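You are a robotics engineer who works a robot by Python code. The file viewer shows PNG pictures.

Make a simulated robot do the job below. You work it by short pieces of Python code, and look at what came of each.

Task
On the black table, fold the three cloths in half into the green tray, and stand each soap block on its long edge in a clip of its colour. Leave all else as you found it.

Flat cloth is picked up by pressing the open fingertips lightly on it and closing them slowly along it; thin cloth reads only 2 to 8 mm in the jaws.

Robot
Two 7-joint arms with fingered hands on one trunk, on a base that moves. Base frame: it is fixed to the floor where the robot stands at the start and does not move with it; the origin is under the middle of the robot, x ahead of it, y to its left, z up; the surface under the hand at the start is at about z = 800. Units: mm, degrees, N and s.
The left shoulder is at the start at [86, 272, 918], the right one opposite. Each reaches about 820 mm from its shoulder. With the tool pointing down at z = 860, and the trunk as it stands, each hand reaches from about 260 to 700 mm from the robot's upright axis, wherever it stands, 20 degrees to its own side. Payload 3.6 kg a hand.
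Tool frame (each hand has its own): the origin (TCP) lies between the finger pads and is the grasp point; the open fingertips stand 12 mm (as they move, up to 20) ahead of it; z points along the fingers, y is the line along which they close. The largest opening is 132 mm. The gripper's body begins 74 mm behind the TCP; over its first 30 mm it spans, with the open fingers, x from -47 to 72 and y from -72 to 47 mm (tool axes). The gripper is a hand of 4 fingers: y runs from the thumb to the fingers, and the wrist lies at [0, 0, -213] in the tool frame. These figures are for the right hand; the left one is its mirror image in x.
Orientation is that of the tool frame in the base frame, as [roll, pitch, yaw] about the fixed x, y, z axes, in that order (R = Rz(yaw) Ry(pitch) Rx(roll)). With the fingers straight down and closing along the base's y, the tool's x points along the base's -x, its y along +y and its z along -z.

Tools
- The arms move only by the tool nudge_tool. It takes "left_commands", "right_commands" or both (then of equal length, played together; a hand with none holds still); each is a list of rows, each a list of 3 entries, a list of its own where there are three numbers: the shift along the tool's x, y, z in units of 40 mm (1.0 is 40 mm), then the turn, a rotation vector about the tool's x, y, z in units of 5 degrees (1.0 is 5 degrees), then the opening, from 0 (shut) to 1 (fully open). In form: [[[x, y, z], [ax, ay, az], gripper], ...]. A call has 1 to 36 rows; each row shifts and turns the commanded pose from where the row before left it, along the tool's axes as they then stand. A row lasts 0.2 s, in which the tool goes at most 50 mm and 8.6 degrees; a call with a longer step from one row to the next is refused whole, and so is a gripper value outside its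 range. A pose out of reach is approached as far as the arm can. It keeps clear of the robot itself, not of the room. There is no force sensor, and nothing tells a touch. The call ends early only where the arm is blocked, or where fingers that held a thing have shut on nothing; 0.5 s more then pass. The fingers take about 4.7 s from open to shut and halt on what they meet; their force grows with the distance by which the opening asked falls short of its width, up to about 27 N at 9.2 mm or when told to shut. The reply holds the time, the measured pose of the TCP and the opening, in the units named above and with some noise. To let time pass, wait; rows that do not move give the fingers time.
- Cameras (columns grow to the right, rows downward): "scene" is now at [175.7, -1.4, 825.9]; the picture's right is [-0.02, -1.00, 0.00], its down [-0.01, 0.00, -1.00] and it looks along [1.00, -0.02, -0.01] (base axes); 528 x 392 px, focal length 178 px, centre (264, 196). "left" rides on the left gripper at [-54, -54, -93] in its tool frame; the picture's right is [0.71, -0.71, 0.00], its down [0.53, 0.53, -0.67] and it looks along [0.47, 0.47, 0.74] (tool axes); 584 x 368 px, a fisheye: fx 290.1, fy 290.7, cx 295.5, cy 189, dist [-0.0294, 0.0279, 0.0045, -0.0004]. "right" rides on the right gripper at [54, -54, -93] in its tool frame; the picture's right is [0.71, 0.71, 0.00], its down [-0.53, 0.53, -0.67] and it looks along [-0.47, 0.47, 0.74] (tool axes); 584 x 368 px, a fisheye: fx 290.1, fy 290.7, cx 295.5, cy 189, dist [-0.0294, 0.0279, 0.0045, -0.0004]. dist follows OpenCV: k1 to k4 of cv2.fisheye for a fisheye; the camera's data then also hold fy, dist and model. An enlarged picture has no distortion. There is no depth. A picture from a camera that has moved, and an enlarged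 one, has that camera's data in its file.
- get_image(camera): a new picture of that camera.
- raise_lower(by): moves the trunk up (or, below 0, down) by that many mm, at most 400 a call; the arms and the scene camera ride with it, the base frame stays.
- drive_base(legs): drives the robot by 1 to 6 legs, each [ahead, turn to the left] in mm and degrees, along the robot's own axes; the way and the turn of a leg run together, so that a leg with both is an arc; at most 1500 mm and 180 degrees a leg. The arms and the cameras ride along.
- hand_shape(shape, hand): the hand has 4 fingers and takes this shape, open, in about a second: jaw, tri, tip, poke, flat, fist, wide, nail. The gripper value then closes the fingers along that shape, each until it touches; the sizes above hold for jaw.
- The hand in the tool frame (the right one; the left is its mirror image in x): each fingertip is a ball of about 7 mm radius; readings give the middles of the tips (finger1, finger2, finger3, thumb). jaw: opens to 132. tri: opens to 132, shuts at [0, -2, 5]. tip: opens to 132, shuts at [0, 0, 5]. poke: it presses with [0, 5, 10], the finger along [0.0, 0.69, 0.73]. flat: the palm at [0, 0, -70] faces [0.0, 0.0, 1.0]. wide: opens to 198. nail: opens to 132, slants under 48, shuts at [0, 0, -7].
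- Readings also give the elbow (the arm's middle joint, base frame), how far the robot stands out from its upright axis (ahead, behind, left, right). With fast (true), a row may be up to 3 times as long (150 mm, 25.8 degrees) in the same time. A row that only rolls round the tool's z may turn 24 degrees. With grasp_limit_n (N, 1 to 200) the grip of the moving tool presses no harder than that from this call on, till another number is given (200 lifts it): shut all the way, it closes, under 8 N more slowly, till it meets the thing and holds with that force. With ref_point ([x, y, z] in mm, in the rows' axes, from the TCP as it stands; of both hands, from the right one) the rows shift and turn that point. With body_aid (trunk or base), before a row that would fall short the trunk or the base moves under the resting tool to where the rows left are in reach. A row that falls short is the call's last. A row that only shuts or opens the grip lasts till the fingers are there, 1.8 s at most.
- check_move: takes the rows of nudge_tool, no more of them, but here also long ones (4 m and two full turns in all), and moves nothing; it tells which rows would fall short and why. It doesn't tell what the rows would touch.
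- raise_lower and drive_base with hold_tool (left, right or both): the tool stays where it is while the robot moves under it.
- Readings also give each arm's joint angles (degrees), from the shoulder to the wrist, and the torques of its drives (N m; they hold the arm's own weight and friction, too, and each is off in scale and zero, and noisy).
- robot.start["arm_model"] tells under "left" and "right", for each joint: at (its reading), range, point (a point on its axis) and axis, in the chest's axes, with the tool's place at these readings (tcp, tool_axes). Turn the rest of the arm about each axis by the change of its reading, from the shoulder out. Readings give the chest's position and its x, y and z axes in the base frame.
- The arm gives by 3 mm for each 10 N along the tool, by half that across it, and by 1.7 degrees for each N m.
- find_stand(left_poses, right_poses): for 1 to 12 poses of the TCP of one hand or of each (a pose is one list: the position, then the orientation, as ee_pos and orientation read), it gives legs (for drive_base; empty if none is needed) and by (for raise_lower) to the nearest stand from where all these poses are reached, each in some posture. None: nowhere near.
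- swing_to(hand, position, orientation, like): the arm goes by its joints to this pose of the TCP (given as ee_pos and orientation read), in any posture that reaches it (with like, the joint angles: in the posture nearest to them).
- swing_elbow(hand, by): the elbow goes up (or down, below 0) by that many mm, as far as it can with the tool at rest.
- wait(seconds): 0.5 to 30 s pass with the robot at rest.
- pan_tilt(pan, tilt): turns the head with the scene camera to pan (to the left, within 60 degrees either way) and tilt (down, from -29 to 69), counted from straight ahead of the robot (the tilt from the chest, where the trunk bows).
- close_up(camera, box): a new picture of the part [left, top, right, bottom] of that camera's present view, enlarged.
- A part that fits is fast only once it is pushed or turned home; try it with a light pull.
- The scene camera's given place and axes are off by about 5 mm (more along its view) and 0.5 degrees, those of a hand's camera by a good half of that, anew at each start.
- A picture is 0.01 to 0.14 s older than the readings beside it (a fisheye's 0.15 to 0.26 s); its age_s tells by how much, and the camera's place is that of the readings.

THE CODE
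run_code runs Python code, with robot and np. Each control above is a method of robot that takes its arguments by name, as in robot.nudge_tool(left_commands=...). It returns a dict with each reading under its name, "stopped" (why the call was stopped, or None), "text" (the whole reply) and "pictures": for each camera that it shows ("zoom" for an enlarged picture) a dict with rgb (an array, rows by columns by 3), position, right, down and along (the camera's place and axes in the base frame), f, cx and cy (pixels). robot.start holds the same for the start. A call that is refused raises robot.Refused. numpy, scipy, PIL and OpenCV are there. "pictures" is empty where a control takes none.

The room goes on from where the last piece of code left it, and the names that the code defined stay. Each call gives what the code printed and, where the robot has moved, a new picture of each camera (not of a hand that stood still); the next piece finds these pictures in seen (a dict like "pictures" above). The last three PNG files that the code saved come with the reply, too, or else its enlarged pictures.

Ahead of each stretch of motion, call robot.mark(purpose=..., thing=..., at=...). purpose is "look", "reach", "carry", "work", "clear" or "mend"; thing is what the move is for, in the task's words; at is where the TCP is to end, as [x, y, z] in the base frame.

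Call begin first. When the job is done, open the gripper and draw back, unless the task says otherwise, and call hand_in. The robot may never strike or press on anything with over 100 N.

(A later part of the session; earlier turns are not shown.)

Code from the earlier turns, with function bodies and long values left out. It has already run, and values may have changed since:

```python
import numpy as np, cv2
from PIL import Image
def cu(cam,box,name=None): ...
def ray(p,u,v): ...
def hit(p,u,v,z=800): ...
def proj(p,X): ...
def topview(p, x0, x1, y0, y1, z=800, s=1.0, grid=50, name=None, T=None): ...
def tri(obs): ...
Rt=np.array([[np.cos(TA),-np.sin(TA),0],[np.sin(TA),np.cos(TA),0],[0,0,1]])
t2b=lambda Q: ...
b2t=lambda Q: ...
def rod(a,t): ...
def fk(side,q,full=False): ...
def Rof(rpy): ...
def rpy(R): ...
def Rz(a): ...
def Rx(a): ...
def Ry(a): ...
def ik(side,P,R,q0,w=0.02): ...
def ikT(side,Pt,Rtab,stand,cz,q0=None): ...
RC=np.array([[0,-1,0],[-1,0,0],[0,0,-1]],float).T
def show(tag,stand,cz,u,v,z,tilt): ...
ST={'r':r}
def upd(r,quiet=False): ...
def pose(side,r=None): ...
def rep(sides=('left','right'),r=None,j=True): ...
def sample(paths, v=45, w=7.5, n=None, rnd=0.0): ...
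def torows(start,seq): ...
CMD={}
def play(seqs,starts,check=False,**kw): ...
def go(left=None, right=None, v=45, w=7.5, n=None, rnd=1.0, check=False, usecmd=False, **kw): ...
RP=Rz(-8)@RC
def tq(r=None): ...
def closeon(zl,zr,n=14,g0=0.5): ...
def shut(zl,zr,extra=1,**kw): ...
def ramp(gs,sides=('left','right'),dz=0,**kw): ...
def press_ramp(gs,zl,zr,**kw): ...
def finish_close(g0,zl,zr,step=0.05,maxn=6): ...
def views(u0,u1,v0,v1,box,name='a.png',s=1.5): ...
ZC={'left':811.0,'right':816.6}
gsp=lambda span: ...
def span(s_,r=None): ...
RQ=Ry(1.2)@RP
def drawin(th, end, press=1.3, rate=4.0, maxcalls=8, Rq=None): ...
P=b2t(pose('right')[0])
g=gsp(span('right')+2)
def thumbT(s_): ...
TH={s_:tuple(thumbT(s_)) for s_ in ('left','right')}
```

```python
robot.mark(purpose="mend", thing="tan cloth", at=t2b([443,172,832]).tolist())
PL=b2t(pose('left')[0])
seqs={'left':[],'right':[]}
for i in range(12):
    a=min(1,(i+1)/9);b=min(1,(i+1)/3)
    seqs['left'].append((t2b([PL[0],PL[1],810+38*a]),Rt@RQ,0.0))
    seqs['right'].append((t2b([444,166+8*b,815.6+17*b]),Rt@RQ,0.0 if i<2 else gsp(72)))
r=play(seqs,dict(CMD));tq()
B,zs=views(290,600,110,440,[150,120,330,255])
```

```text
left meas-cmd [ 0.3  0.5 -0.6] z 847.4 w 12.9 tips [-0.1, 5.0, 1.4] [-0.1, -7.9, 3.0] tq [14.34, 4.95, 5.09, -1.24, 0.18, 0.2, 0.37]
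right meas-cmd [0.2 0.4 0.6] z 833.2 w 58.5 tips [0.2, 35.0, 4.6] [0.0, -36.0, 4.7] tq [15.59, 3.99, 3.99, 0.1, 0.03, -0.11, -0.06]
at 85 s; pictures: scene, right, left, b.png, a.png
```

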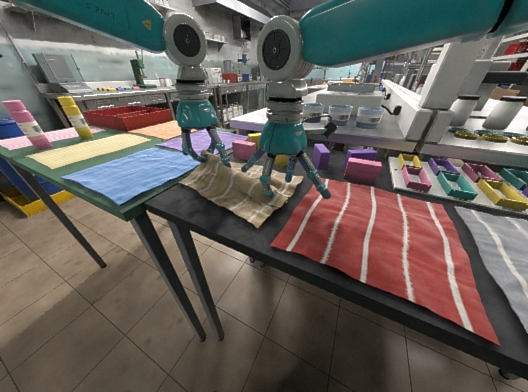

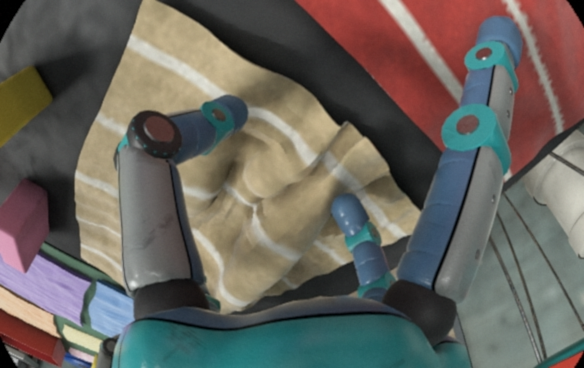

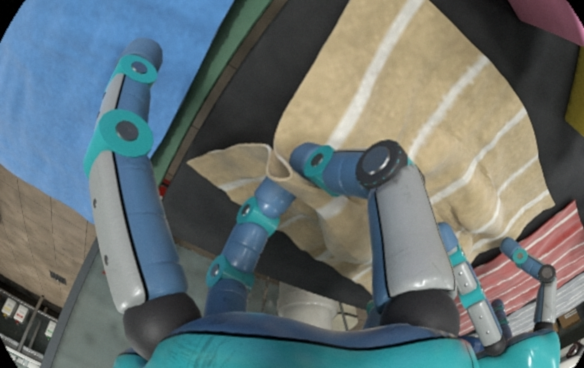

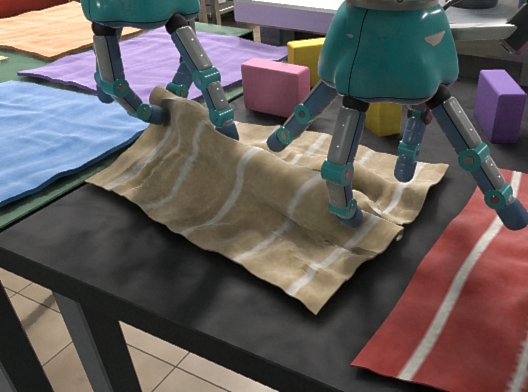

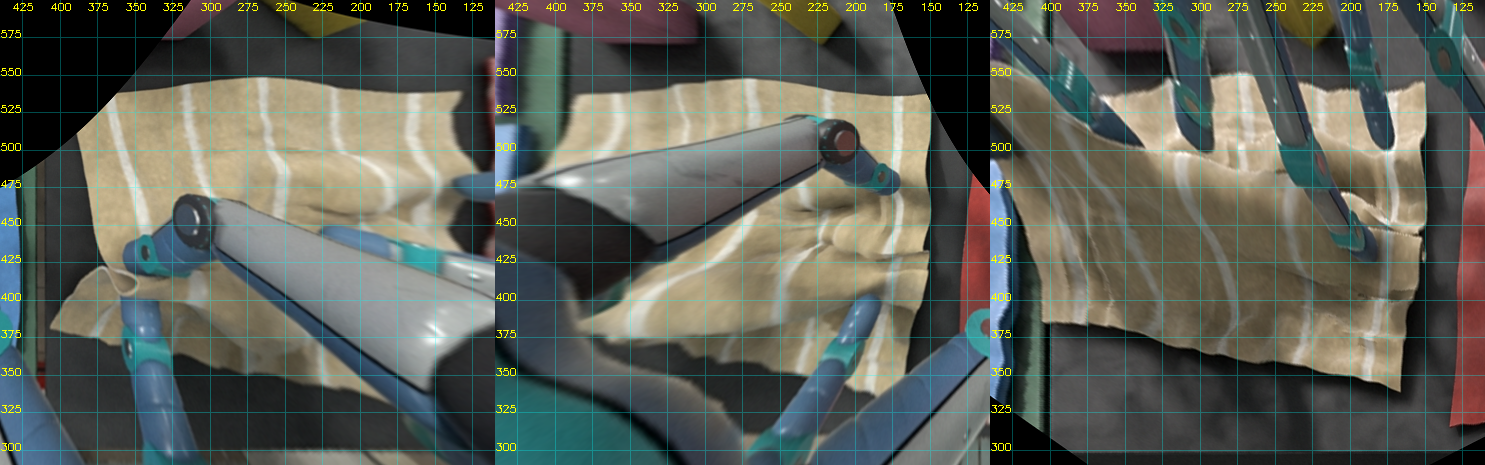

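```python
def drawin2(fix,end,frac,press=1.3,rate=4.0,maxcalls=8,Rq=None,hold=None):
    # fix: side -> (u,v) of the point that stays; frac: 0 = far tip (thumb), 1 = near tip
    Rq=RQ if Rq is None else Rq
    for k in range(maxcalls):
        sp={s_:span(s_) for s_ in fix}
        n=int(np.ceil(max(sp[s_]-end[s_]-(3 if k else 0) for s_ in fix)/rate))
        if k and n<1: break
        n=max(n,1)
        seqs={};starts={}
        for s_ in fix:
            starts[s_]=CMD[s_];o=[]
            for i in range(0,n+1):
                s=sp[s_]+(min(end[s_],sp[s_])-sp[s_])*i/n
                P=np.array([*fix[s_],0.])+Rq[:,1]*s*(0.5-frac);P[2]=ZC[s_]-press
                o.append((t2b(P),Rt@Rq,max(0,gsp(s+(2 if i==0 else 0)))))
            seqs[s_]=o
        r=play(seqs,starts)
        print(r['t'],[round(span(s_),1) for s_ in fix],[r[s_+'_grip_width'] for s_ in fix])
        if not r['stopped']: break
        for s_ in fix: CMD[s_]=pose(s_)
    return r
def tipT(s_,i):
    P,R=pose(s_);return b2t(P+R@np.array(ST['r'][s_+'_fingertips'][i]))[:2]
robot.mark(purpose="work", thing="tan cloth", at=t2b([420,175,816]).tolist())
r=go(right=[([443,173,815.4],RQ,gsp(68))],n=5);tq()
F={'right':tuple(tipT('right',1))};print(F,tipT('right',3))
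r=drawin2(F,{'right':38},1.0,press=1.2);tq()
B,zs=views(290,600,110,440,[200,140,330,235])
```

```text
left meas-cmd [ 0.2  0.3 -0.7] z 847.3 w 12.9 tips [-0.1, 5.0, 1.4] [-0.1, -7.9, 3.0] tq [14.15, 5.4, 5.1, -1.06, 0.18, 0.22, 0.41]
right meas-cmd [0.8 0.3 0.4] z 815.8 w 45.1 tips [-0.2, 26.1, 4.3] [0.3, -27.8, 4.4] tq [15.13, 3.21, 3.61, 0.13, 0.06, -0.22, 0.01]
{'right': (np.float64(417.8620882348779), np.float64(176.96100622380416))} [471.2 169.2]
88.1 [15.5] [10.0]
left meas-cmd [ 0.2  0.4 -0.8] z 847.2 w 12.9 tips [-0.1, 5.0, 1.4] [-0.1, -7.9, 3.0] tq [14.36, 5.36, 5.19, -1.19, 0.21, 0.26, 0.38]
right meas-cmd [0.5 0.3 0.2] z 815.6 w 10.0 tips [-0.9, 7.1, 3.5] [-0.3, -8.4, 4.4] tq [15.06, 3.22, 4.11, -0.09, 0.04, -0.14, -0.11]
at 89 s; pictures: scene, right, b.png, a.png
```

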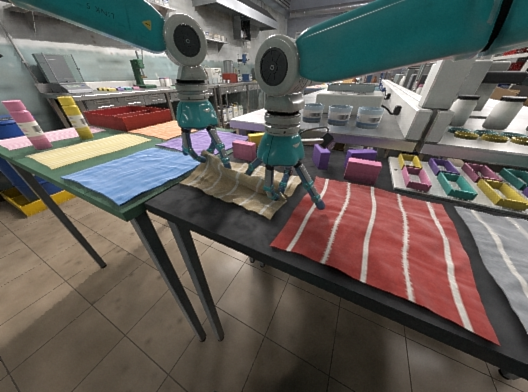

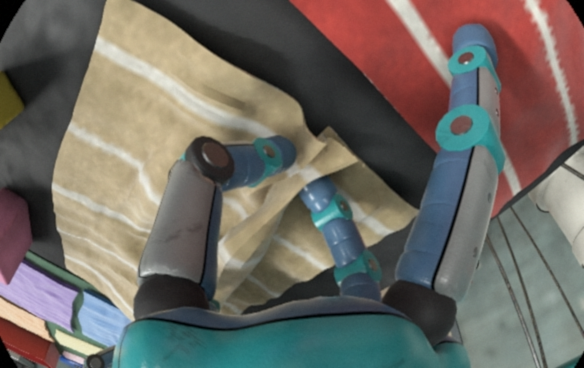

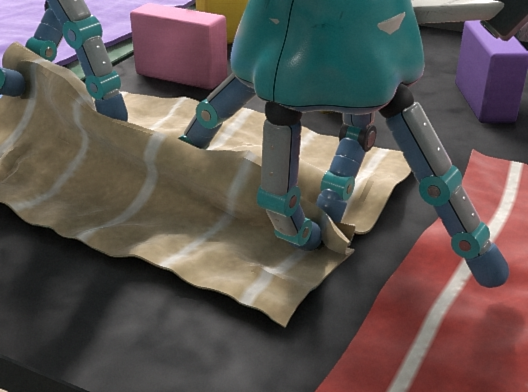

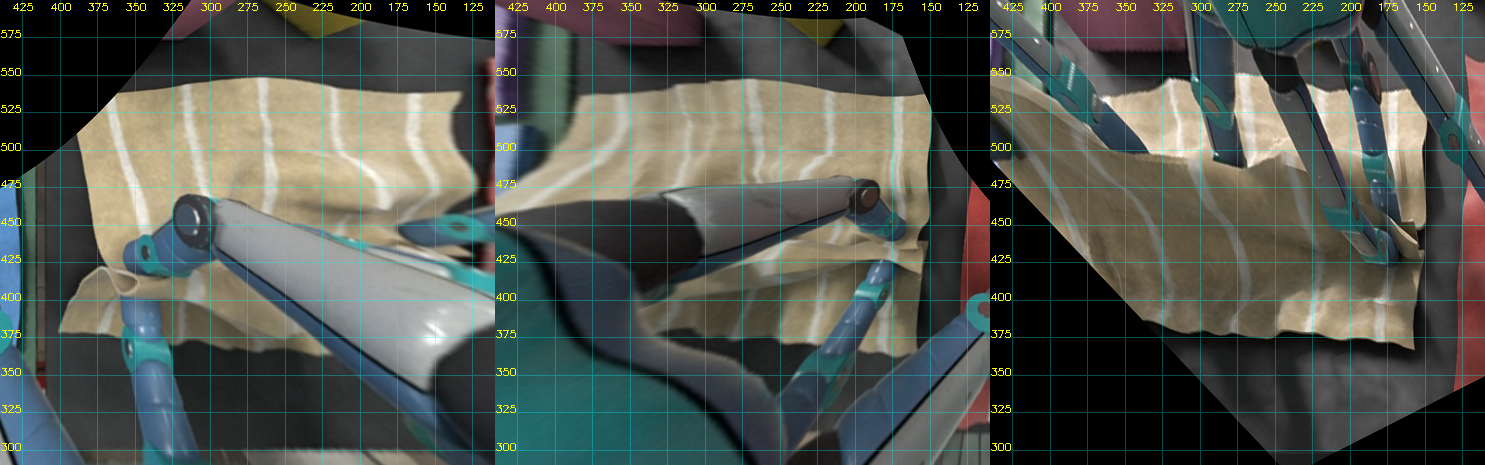

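```python
robot.mark(purpose="carry", thing="tan cloth", at=t2b([435,271,975]).tolist())
CMD['right']=pose('right')
r=ramp([0.0],sides=('right',));tq()
PL=b2t(pose('left')[0]);PR=b2t(pose('right')[0])
r=go(left=[([PL[0]-2,PL[1],860],RQ,0),([435,369,972],RP,0)],right=[([PR[0],PR[1],860],RQ,0),([435,173,978],RP,0)],v=22);tq()
zs=cu('scene',[130,40,330,230],'b.png')
```

```text
left meas-cmd [ 0.3  0.3 -0.8] z 847.2 w 12.9 tips [-0.1, 5.0, 1.4] [-0.1, -7.9, 3.0] tq [13.96, 5.56, 5.2, -0.98, 0.18, 0.24, 0.4]
right meas-cmd [-0.2 -0.3 -0.3] z 815.3 w 9.2 tips [-0.9, 7.1, 3.5] [0.2, -6.8, 2.8] tq [15.39, 4.17, 4.13, -0.16, 0.08, -0.15, -0.09]
left meas-cmd [-0.5  0.2 -0.1] z 971.9 w 12.9 tips [-0.1, 5.0, 1.4] [-0.1, -7.9, 3.0] tq [13.9, 4.13, 5.34, -1.7, 0.13, 0.23, 0.41]
right meas-cmd [ 0.8 -0.3  0.4] z 978.4 w 9.2 tips [-0.9, 7.1, 3.5] [0.2, -6.8, 2.8] tq [15.31, 5.11, 4.31, -0.53, 0.01, -0.16, -0.08]
at 93 s; pictures: scene, right, left, b.png
```

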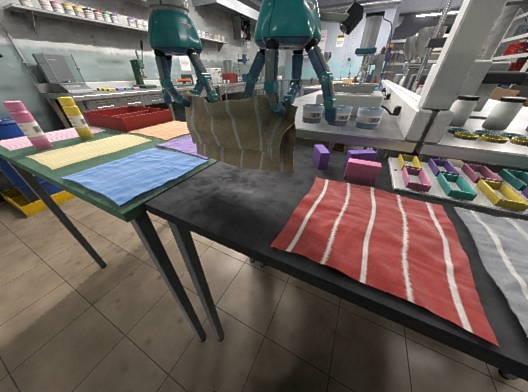

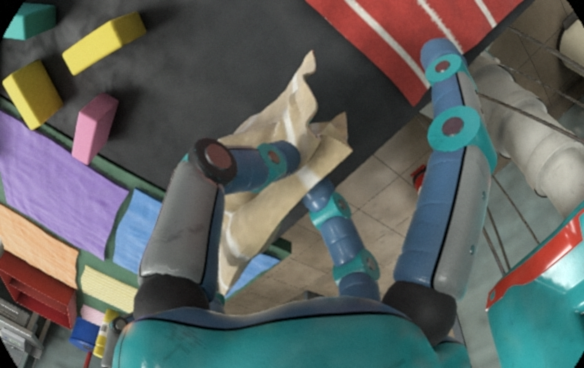

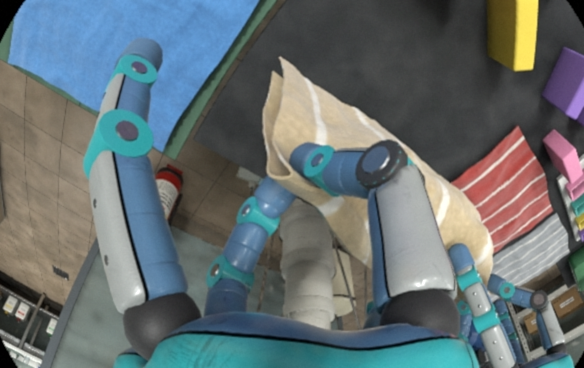

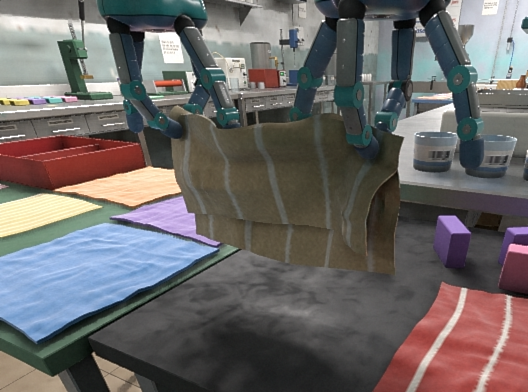

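```python
def frontview(p,u,v0,v1,z0,z1,s=2.5,grid=20):
    H=int((z1-z0)*s);W=int((v1-v0)*s)
    Z,V=np.meshgrid(z1-(np.arange(H)+.5)/s,v1-(np.arange(W)+.5)/s,indexing='ij')
    uv=proj(p,t2b(np.stack([np.full_like(Z,u),V,Z],-1))).astype(np.float32)
    im=cv2.remap(np.ascontiguousarray(p['rgb']),uv[...,0],uv[...,1],cv2.INTER_CUBIC)
    im=(255*(im/255.)**0.7).astype(np.uint8)
    ov=im.copy()
    for z in range(int(np.ceil(z0/grid))*grid,int(z1),grid):
        r_=int((z1-z)*s);cv2.line(ov,(0,r_),(W,r_),(0,255,255),1)
    for v in range(int(np.ceil(v0/50))*50,int(v1),50):
        c=int((v1-v)*s);cv2.line(ov,(c,0),(c,H),(0,255,255),1)
    im=cv2.addWeighted(im,.75,ov,.25,0)
    for z in range(int(np.ceil(z0/grid))*grid,int(z1),grid): cv2.putText(im,str(z),(0,int((z1-z)*s)),0,.35,(255,255,0),1)
    for v in range(int(np.ceil(v0/50))*50,int(v1),50): cv2.putText(im,str(v),(int((v1-v)*s)-10,10),0,.35,(255,255,0),1)
    return im
zs=cu('scene',[180,80,310,180],'b.png')
Image.fromarray(frontview(zs,432,110,430,820,1030)).save('a.png')
z=cu('right',[220,20,400,240],'c.png')
```

```text
at 93 s; pictures: b.png, a.png, c.png
```

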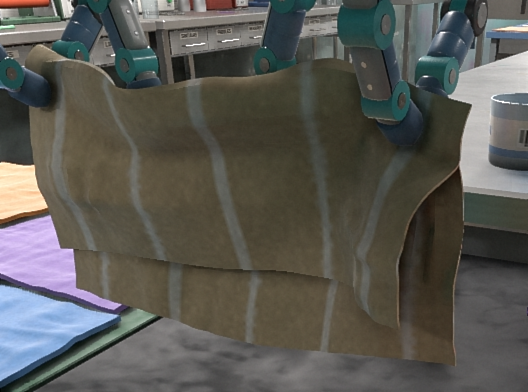

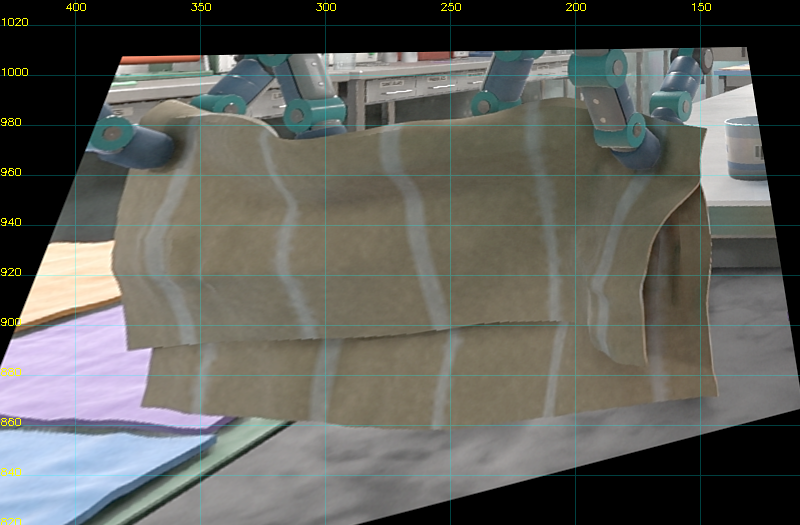

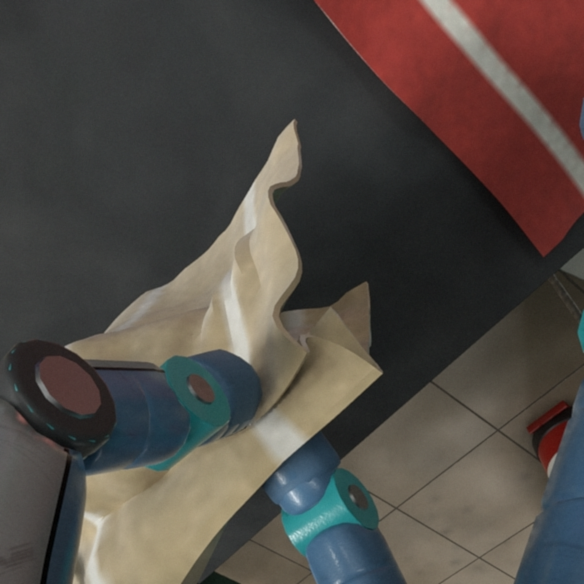

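```python
def baseT():
    x,y,h=ST['r']['robot x, y, heading'];p=b2t([x,y,0]);return p[0],p[1],h+15
def rel2T(p):
    u,v,h=baseT();return np.array([u,v,0])+Rz(h)@np.array(p,float)
def legs_to(u,v,h,back=80):
    u0,v0,h0=baseT();a=np.array([u-back*np.cos(np.radians(h)),v-back*np.sin(np.radians(h))])
    d=a-[u0,v0];th=np.degrees(np.arctan2(d[1],d[0]))
    wrap=lambda x:(x+180)%360-180
    return [[0,float(wrap(th-h0))],[float(np.linalg.norm(d)),0],[0,float(wrap(h-th))],[back,0]]
robot.mark(purpose="carry", thing="tan cloth", at=t2b([465,-515,1000]).tolist())
h0=baseT()[2];Rc=Rz(h0+8)
c=rel2T([460,0,1000])
r=go(left=[(c+Rc@[0,99,-3],Rc@RP,0)],right=[(c+Rc@[0,-99,3],Rc@RP,0)],v=30,w=5)
lg=legs_to(5,-450,-8);print(lg)
r=upd(robot.drive_base(legs=lg[:3]));rep()
r=upd(robot.pan_tilt(pan=0,tilt=30))
```

```text
[[0, -114.7086571198506], [444.2277697197957, 0], [0, 91.50865711985057], [80, 0]]
left T [ 384.7 -430.2  996.9] rpyT [179.9  -0.1 -99.9] w 12.9 ('q', [102.5, 44.0, -84.2, 98.2, -74.0, 82.5, 73.2])
right T [ 378.5 -628.3 1002.1] rpyT [179.9   0.  -99.6] w 9.2 ('q', [93.0, 39.6, -70.1, 90.5, 97.3, -94.2, -109.9])
t 107.0 base T [ -70.  -449.7] -9.8 chest [-176.7, -421.6, 1130.7]
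at 108 s; pictures: scene, right, left
```

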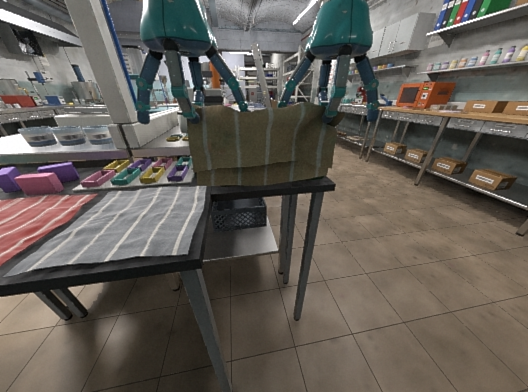

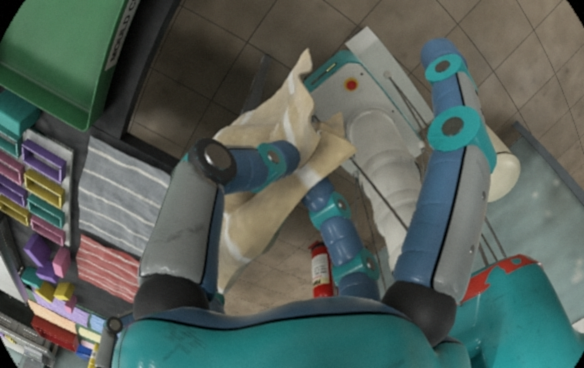

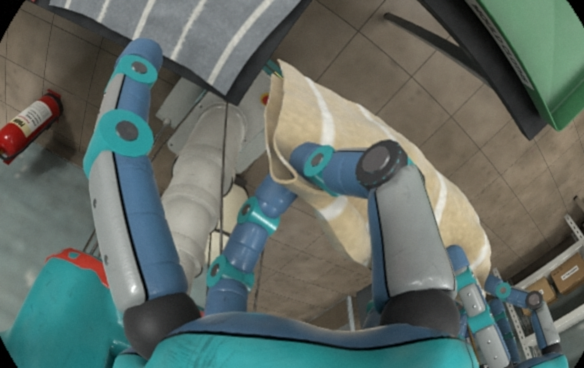

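```python
B=dict(seen)
zr=cu('right',[0,0,200,220],'c.png'); zl=cu('left',[400,0,584,200])
a=topview(zr,450,820,-780,-300,z=842,s=1.3,grid=50,T=t2b)
b=topview(zl,450,820,-780,-300,z=842,s=1.3,grid=50,T=t2b)
Image.fromarray(np.hstack([a,b])).save('a.png')
a=topview(B['scene'],280,620,-480,-100,z=804,s=1.3,grid=50,T=t2b)
b=topview(B['scene'],100,440,-600,-220,z=0,s=1.3,grid=50,T=t2b)
c=topview(B['right'],-100,342,-900,-420,z=100,s=1.0,grid=50,T=t2b)
Image.fromarray(np.hstack([a,b,c])).save('b.png')
```

```text
at 108 s; pictures: c.png, a.png, b.png
```

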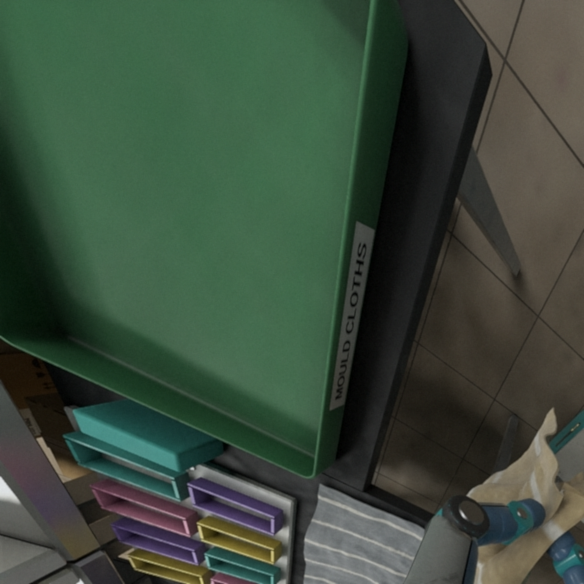

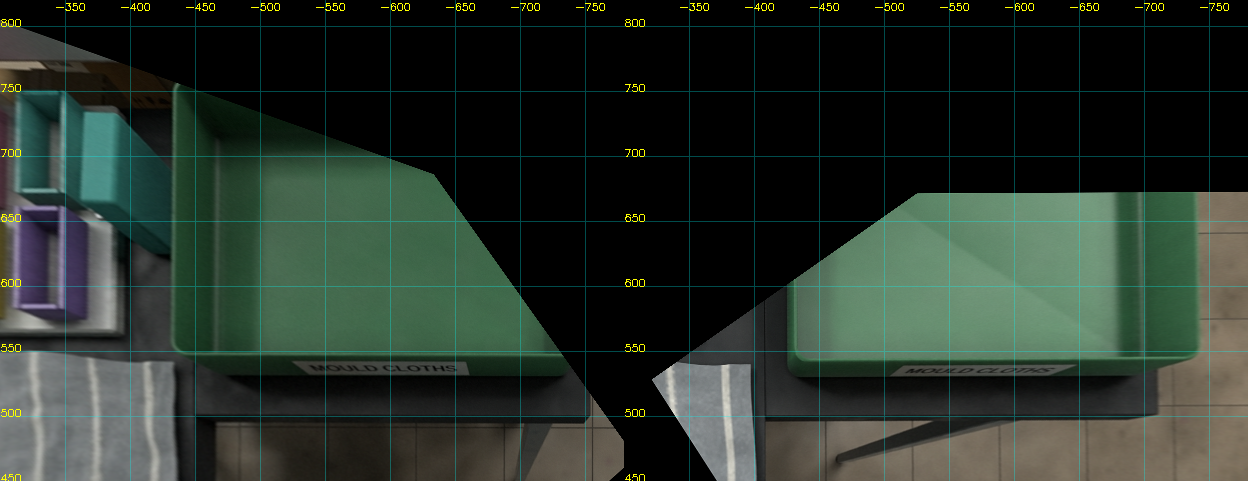

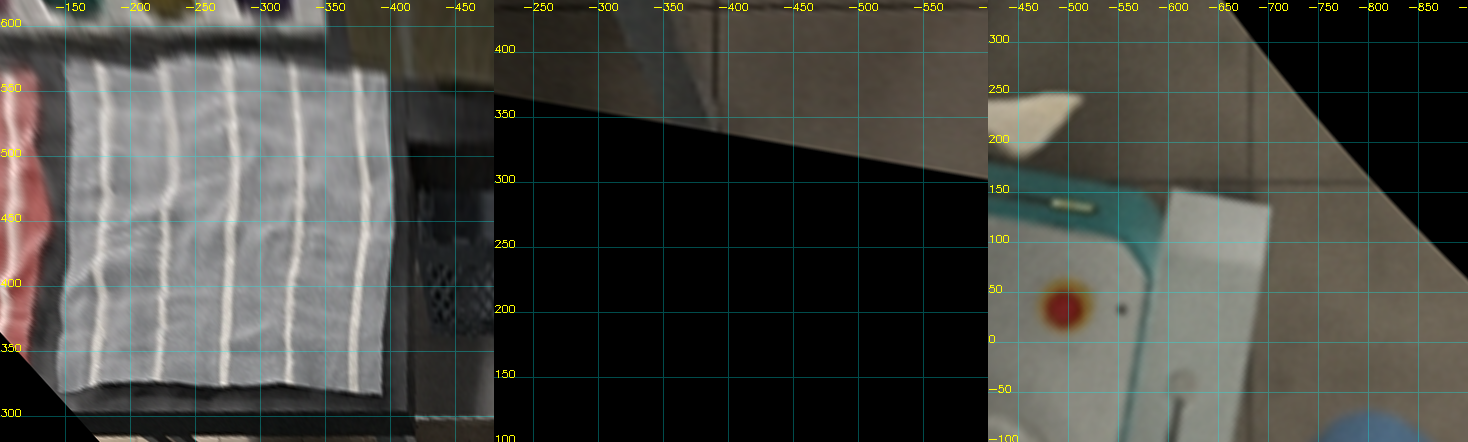

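```python
zs=cu('scene',[120,10,400,200],'b.png')
print(r['left_fingertips'],r['right_fingertips'])
for s_ in ('left','right'):
    P,R=pose(s_);print(s_,[b2t(P+R@np.array(f)) for f in r[s_+'_fingertips']])
Image.fromarray(frontview(zs,397,-760,-320,860,1100,s=2.6)).save('a.png')
```

```text
[[-76.7, -0.1, 3.5], [0.7, 5.2, 0.0], [75.9, -0.2, 3.6], [-0.1, -7.9, 3.0]] [[75.0, 0.0, 4.6], [-0.3, 6.5, 3.0], [-75.1, 0.3, 4.8], [0.2, -6.8, 2.8]]
left [array([ 397.6, -354.6,  993.4]), array([ 379.1, -430. ,  997. ]), array([ 371.5, -505. ,  993.5]), array([ 392.1, -431.4,  994. ])]
right [array([ 365.7, -702.3,  997.6]), array([ 371.8, -626.9,  999.2]), array([ 390.4, -554.2,  997.4]), array([ 384.9, -629.7,  999.4])]
at 108 s; pictures: b.png, a.png
```

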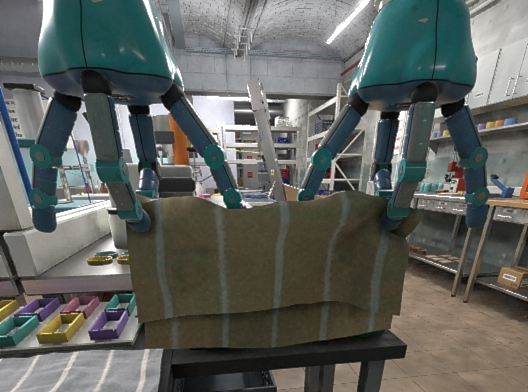

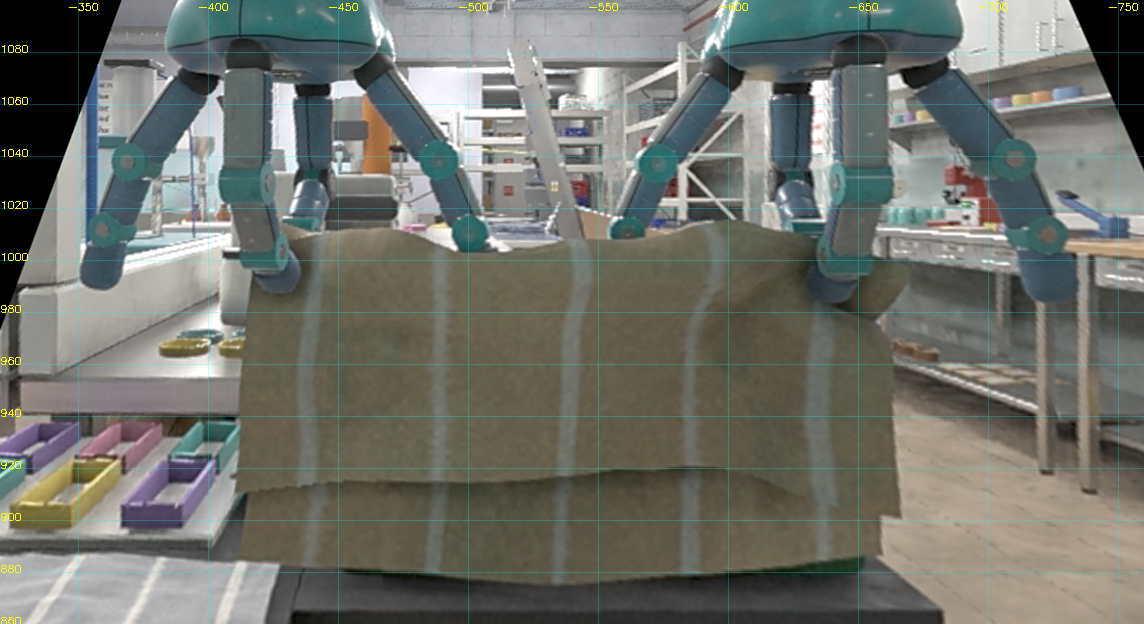

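```python
robot.mark(purpose="carry", thing="tan cloth", at=t2b([715,-583,975]).tolist())
r=upd(robot.drive_base(legs=[[85,0]]));rep()
def RL(tilt,yaw=9): return Ry(-tilt)@Rz(yaw)@RC
DZ={'left':-3,'right':3}
def both(wps,vc=-583,half=99,yaw=9):
    # wps: (u,z,tilt,g) of the pinch
    return dict(left=[([u,vc+half,z+DZ['left']],RL(t,yaw),g) for u,z,t,g in wps],right=[([u,vc-half,z+DZ['right']],RL(t,yaw),g) for u,z,t,g in wps])
W=[(715,975,42,0),(725,925,42,0),(650,868,28,0),(620,832,20,0)]
c=go(**both(W),check=True)
st=baseT()
for side in ('left','right'):
    q=r[side+'_joint angles']
    for P,R,g in both(W)[side]:
        q,e,a=ikT(side,P,R,(st[0]+5.5*np.cos(np.radians(st[2])),st[1],st[2]),1130,q);print(side,np.round(q),round(e,1),round(a,1))
```

```text
left T [ 471.4 -445.7  996.7] rpyT [ 179.8   -0.1 -100.1] w 12.9 ('q', [102.5, 44.0, -84.2, 98.1, -74.0, 82.5, 73.2])
right T [ 464.7 -643.7 1001.9] rpyT [179.9   0.  -99.8] w 9.2 ('q', [93.0, 39.5, -70.1, 90.4, 97.3, -94.2, -109.9])
t 109.8 base T [  16.8 -466.2] -10.3 chest [-96.6, -457.1, 1130.6]
every row is in reach
left fingertips at the last pose, as now bent (base frame): [[483.0, -553.0, 821.0], [468.0, -627.0, 828.0], [466.0, -703.0, 830.0], [481.0, -629.0, 829.0]]
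right fingertips at the last pose, as now bent (base frame): [[414.0, -893.0, 836.0], [417.0, -818.0, 831.0], [432.0, -745.0, 828.0], [429.0, -820.0, 835.0]]
left [  98.   27.  -97.   64. -113.   60.   89.] 0.0 0.0
left [  93.   23.  -99.   58. -116.   56.   90.] 0.0 0.0
left [  90.   25.  -98.   68. -108.   61.   90.] 0.0 0.0
left [  87.   24.  -96.   67. -102.   62.   87.] 0.0 0.0
right [  90.   26.  -82.   53.   69.  -51. -143.] 0.0 0.0
right [  86.   21.  -83.   46.   68.  -46. -146.] 0.0 0.0
right [  83.   27.  -85.   61.   73.  -56. -142.] 0.0 0.0
right [  81.   26.  -85.   60.   77.  -60. -145.] 0.0 0.0
at 110 s; pictures: scene, right, left
```

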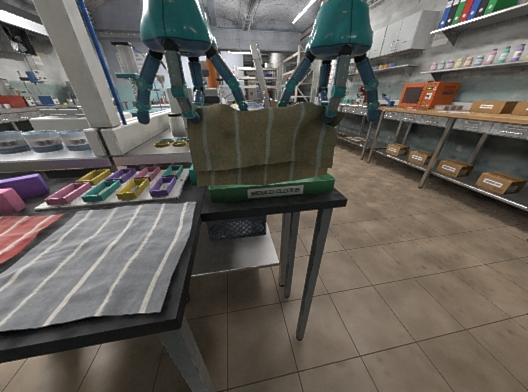

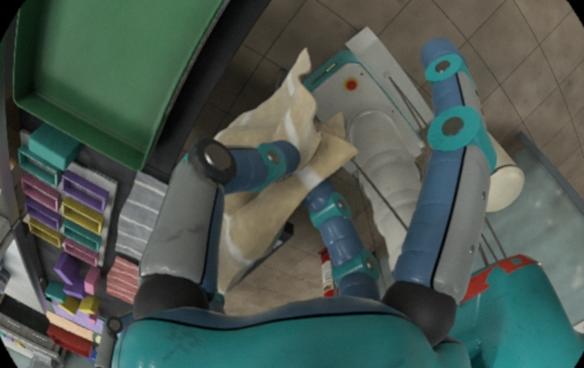

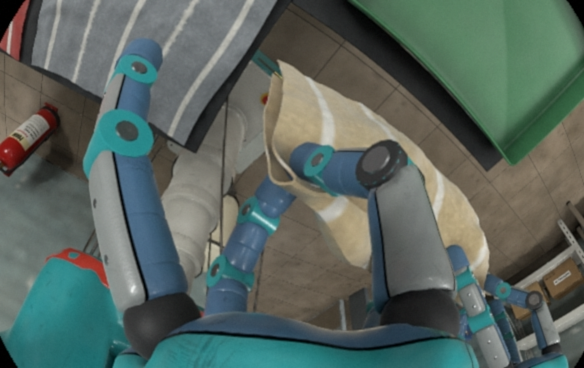

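```python
def RL(tilt,yaw=9): return Rz(yaw)@Ry(-tilt)@RC
r=go(**both([(712,972,38,0)]),v=30,w=5);rep()
zs=cu('scene',[170,90,350,215],'b.png')
B={c:robot.get_image(camera=c)['pictures'][c] for c in ('left','right')}
a=topview(B['left'],500,820,-780,-330,z=839,s=1.4,grid=25,T=t2b)
b=topview(B['right'],500,820,-780,-330,z=845,s=1.4,grid=25,T=t2b)
Image.fromarray(np.hstack([a,b])).save('a.png')
```

```text
left T [ 711.2 -483.9  968.8] rpyT [-142.1    0.1  -81. ] w 12.6 ('q', [100.0, 21.7, -96.0, 54.9, -107.7, 66.7, 80.8])
right T [ 711.4 -681.6  975.1] rpyT [-141.9   -0.1  -80.9] w 9.2 ('q', [87.7, 26.6, -71.1, 50.5, 72.0, -55.0, -153.3])
t 114.5 base T [  16.8 -466.2] -10.3 chest [-97.4, -456.5, 1133.2]
at 115 s; pictures: scene, right, left, b.png, a.png
```

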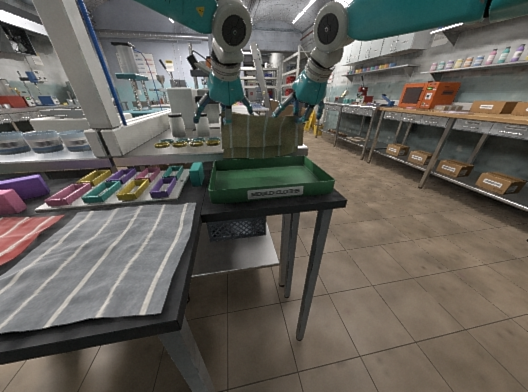

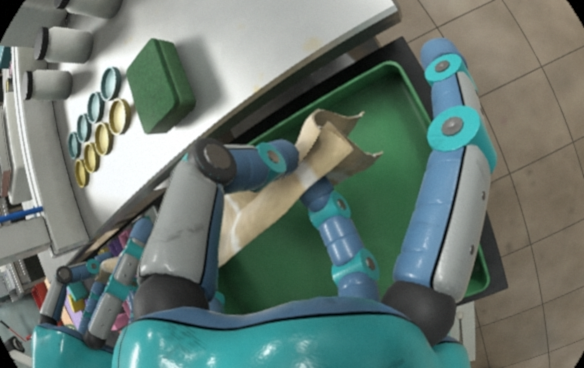

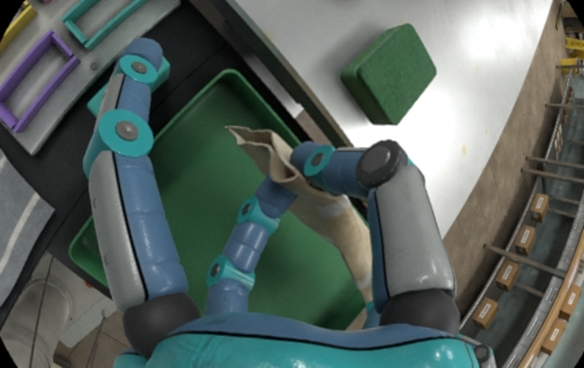

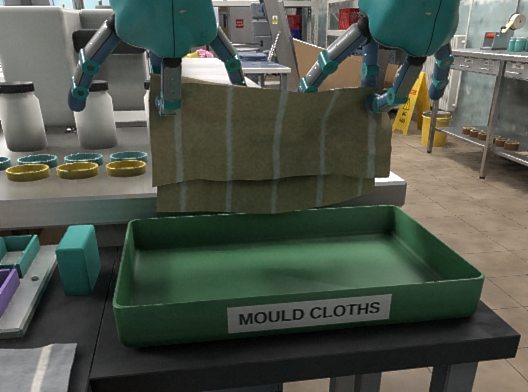

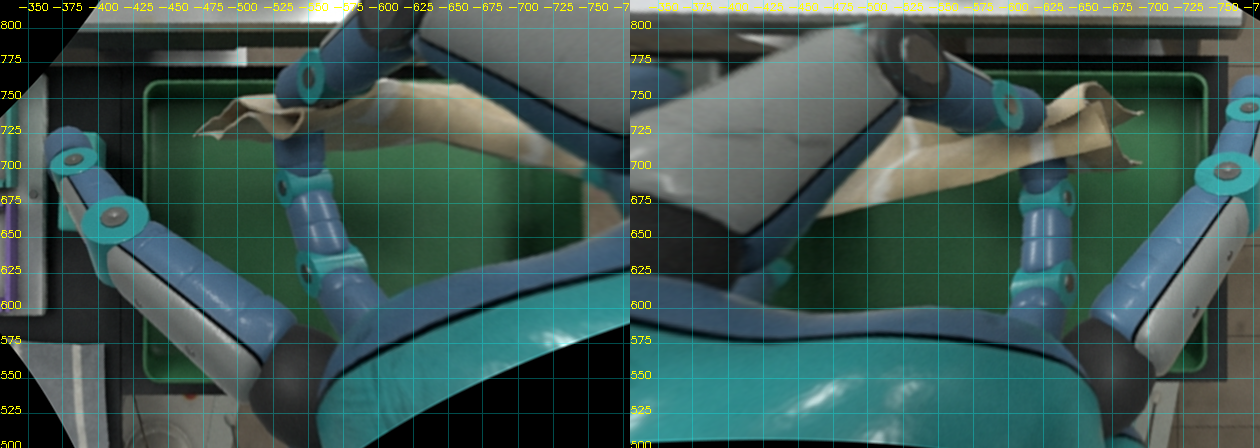

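```python
robot.mark(purpose="work", thing="tan cloth", at=t2b([622,-588,832]).tolist())
r=go(**both([(724,945,38,0),(716,924,38,0),(652,868,28,0),(624,833,21,0)],vc=-588,half=100),v=12,w=4,rnd=0.8);rep(j=False);tq()
zs=cu('scene',[180,120,350,215],'b.png')
```

```text
left T [ 623.8 -488.7  830.4] rpyT [-158.9   -0.1  -81.2] w 12.6 
right T [ 623.9 -687.9  836.5] rpyT [-158.9   -0.1  -81.2] w 9.2 
t 118.7 base T [  16.8 -466.2] -10.3 chest [-97.5, -456.7, 1130.6]
left meas-cmd [-0.2 -0.7  0.4] z 830.4 w 12.6 tips [0.7, 5.2, 0.0] [-0.1, -7.9, 3.0] tq [15.21, 5.5, 4.12, -2.36, -0.03, 0.46, 0.37]
right meas-cmd [-0.1  0.1  0.5] z 836.5 w 9.2 tips [-0.2, 6.6, 2.7] [0.2, -6.8, 2.8] tq [16.48, 5.93, 4.04, -0.1, -0.24, -0.17, -0.13]
at 119 s; pictures: scene, right, left, b.png
```

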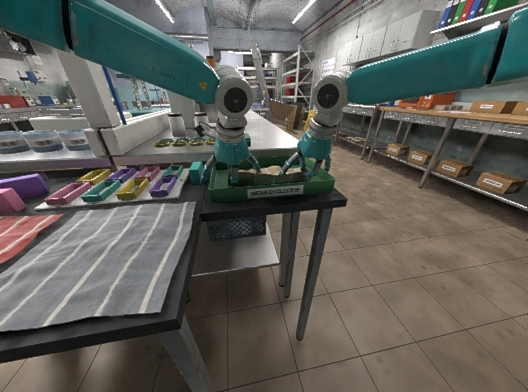

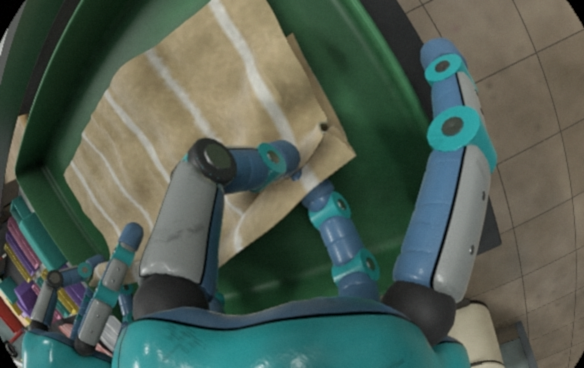

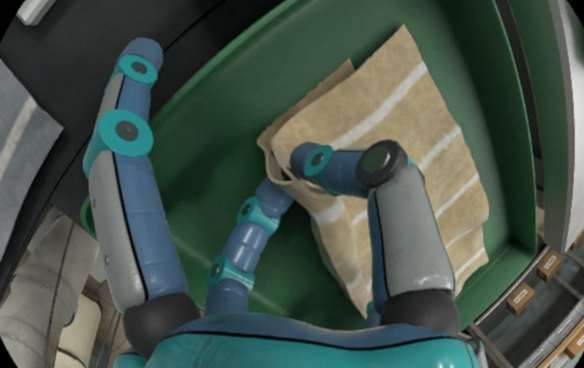

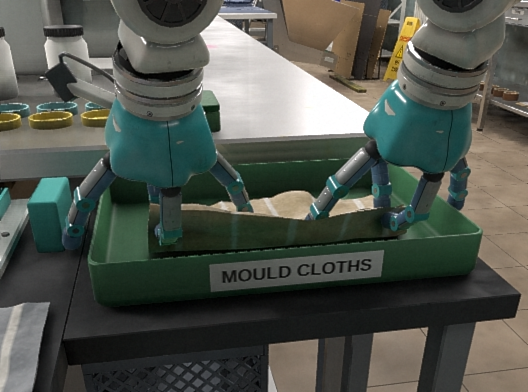

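```python
def trayviews(z=806,name='a.png',u0=530,u1=780):
    B={c:robot.get_image(camera=c)['pictures'][c] for c in ('left','right')}
    a=topview(B['left'],u0,u1,-760,-410,z=z-3,s=2,grid=25,T=t2b)
    b=topview(B['right'],u0,u1,-760,-410,z=z+3,s=2,grid=25,T=t2b)
    Image.fromarray((255*(np.hstack([a,b])/255.)**0.8).astype(np.uint8)).save(name)
    return B
B=trayviews(808)
```

```text
at 119 s; pictures: a.png
```

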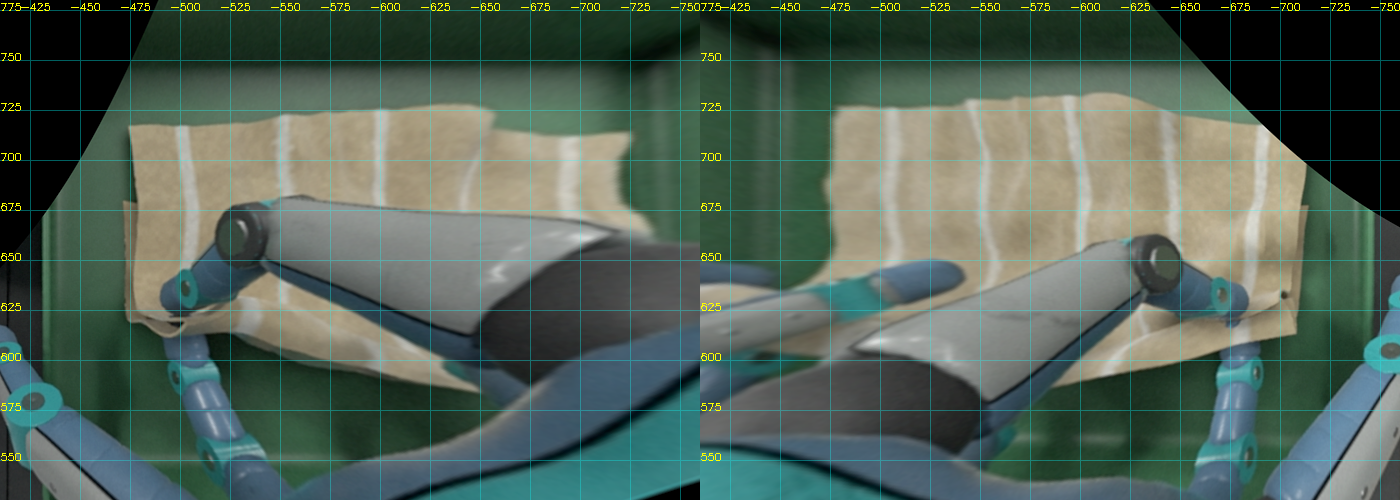

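```python
robot.mark(purpose="clear", thing="tan cloth", at=t2b([624,-588,836]).tolist())
r=go(**both([(625,835,21,0.33)],vc=-588,half=102),n=2,usecmd=True)
r=ramp([0.33]);tq()
B=trayviews(808)
zs=cu('scene',[180,120,350,215],'b.png')
```

```text
left meas-cmd [ 0.8 -0.5  0.4] z 832.4 w 45.5 tips [0.0, 29.5, 4.8] [-0.3, -30.6, 4.5] tq [15.52, 4.76, 4.47, -1.53, -0.04, 0.17, 0.38]
right meas-cmd [-0.3 -0.2  0.4] z 838.4 w 44.0 tips [0.3, 29.5, 4.7] [0.6, -29.2, 4.6] tq [16.91, 4.91, 4.43, -0.31, -0.11, 0.13, -0.05]
at 120 s; pictures: scene, right, left, a.png, b.png
```

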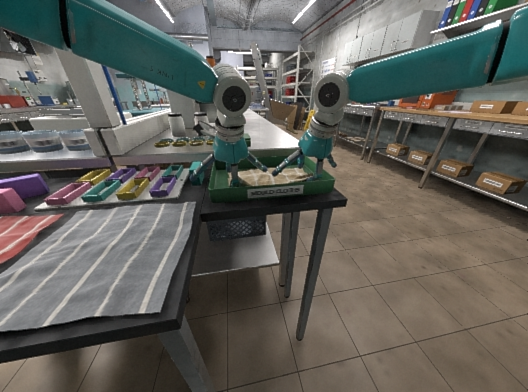

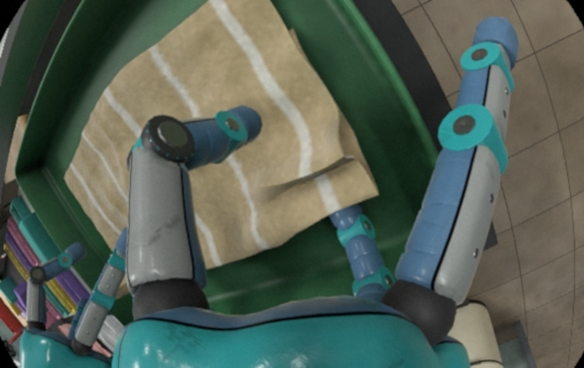

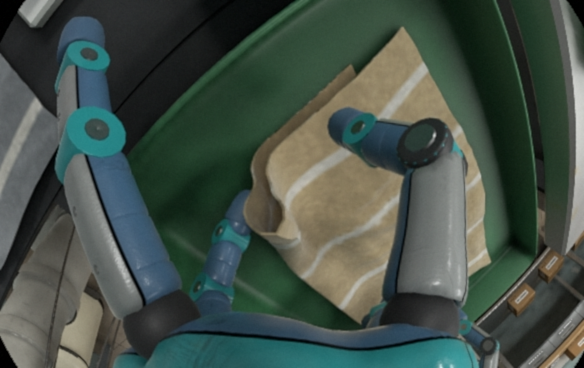

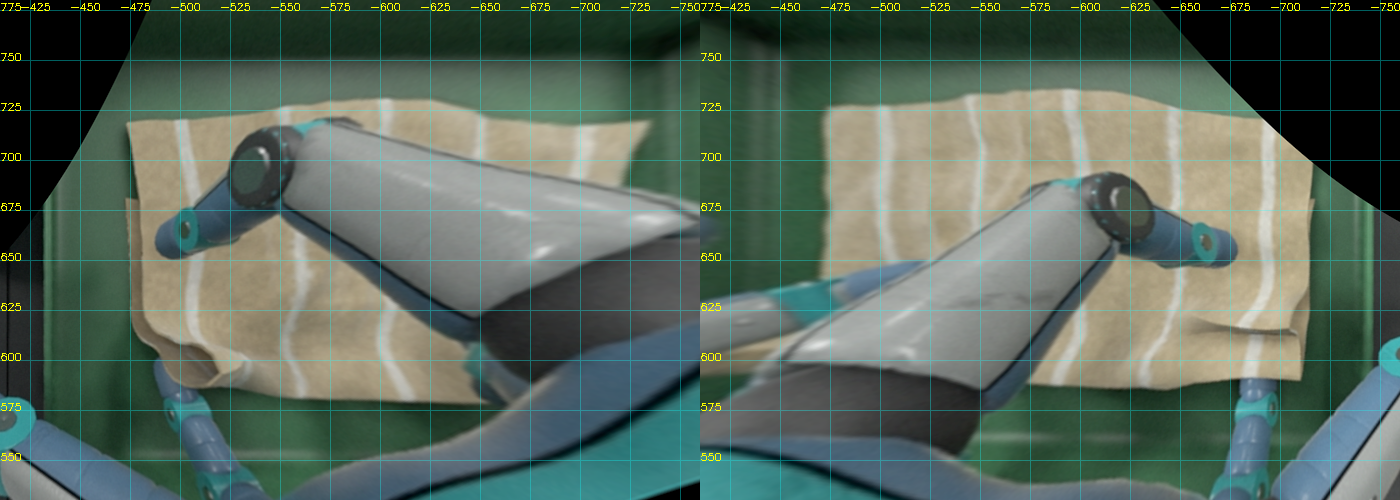

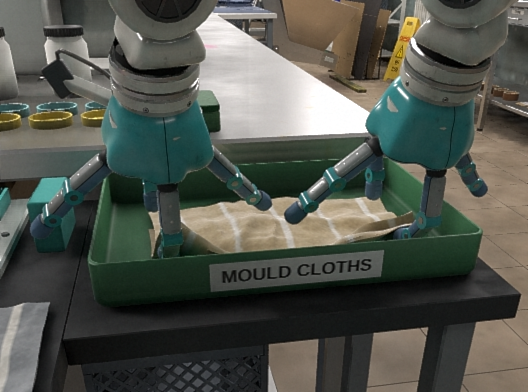

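```python
robot.mark(purpose="clear", thing="tan cloth", at=t2b([595,-588,895]).tolist())
r=go(**both([(622,841,21,0.33),(597,866,21,0.36),(600,895,25,0.5)],vc=-588,half=103),v=10,rnd=0.5,usecmd=True);tq()
B=trayviews(808)
zs=cu('scene',[180,120,350,215],'b.png')
```

```text
left meas-cmd [-0.  -0.5  0.5] z 892.5 w 65.9 tips [-0.4, 38.6, 5.1] [0.1, -39.2, 5.2] tq [15.05, 5.37, 4.8, -1.59, -0.13, 0.25, 0.39]
right meas-cmd [-0.2  0.4  0.5] z 898.5 w 65.5 tips [0.6, 40.3, 6.7] [-0.3, -38.9, 5.1] tq [16.79, 5.25, 5.13, -0.05, -0.21, 0.07, -0.05]
at 122 s; pictures: scene, right, left, a.png, b.png
```

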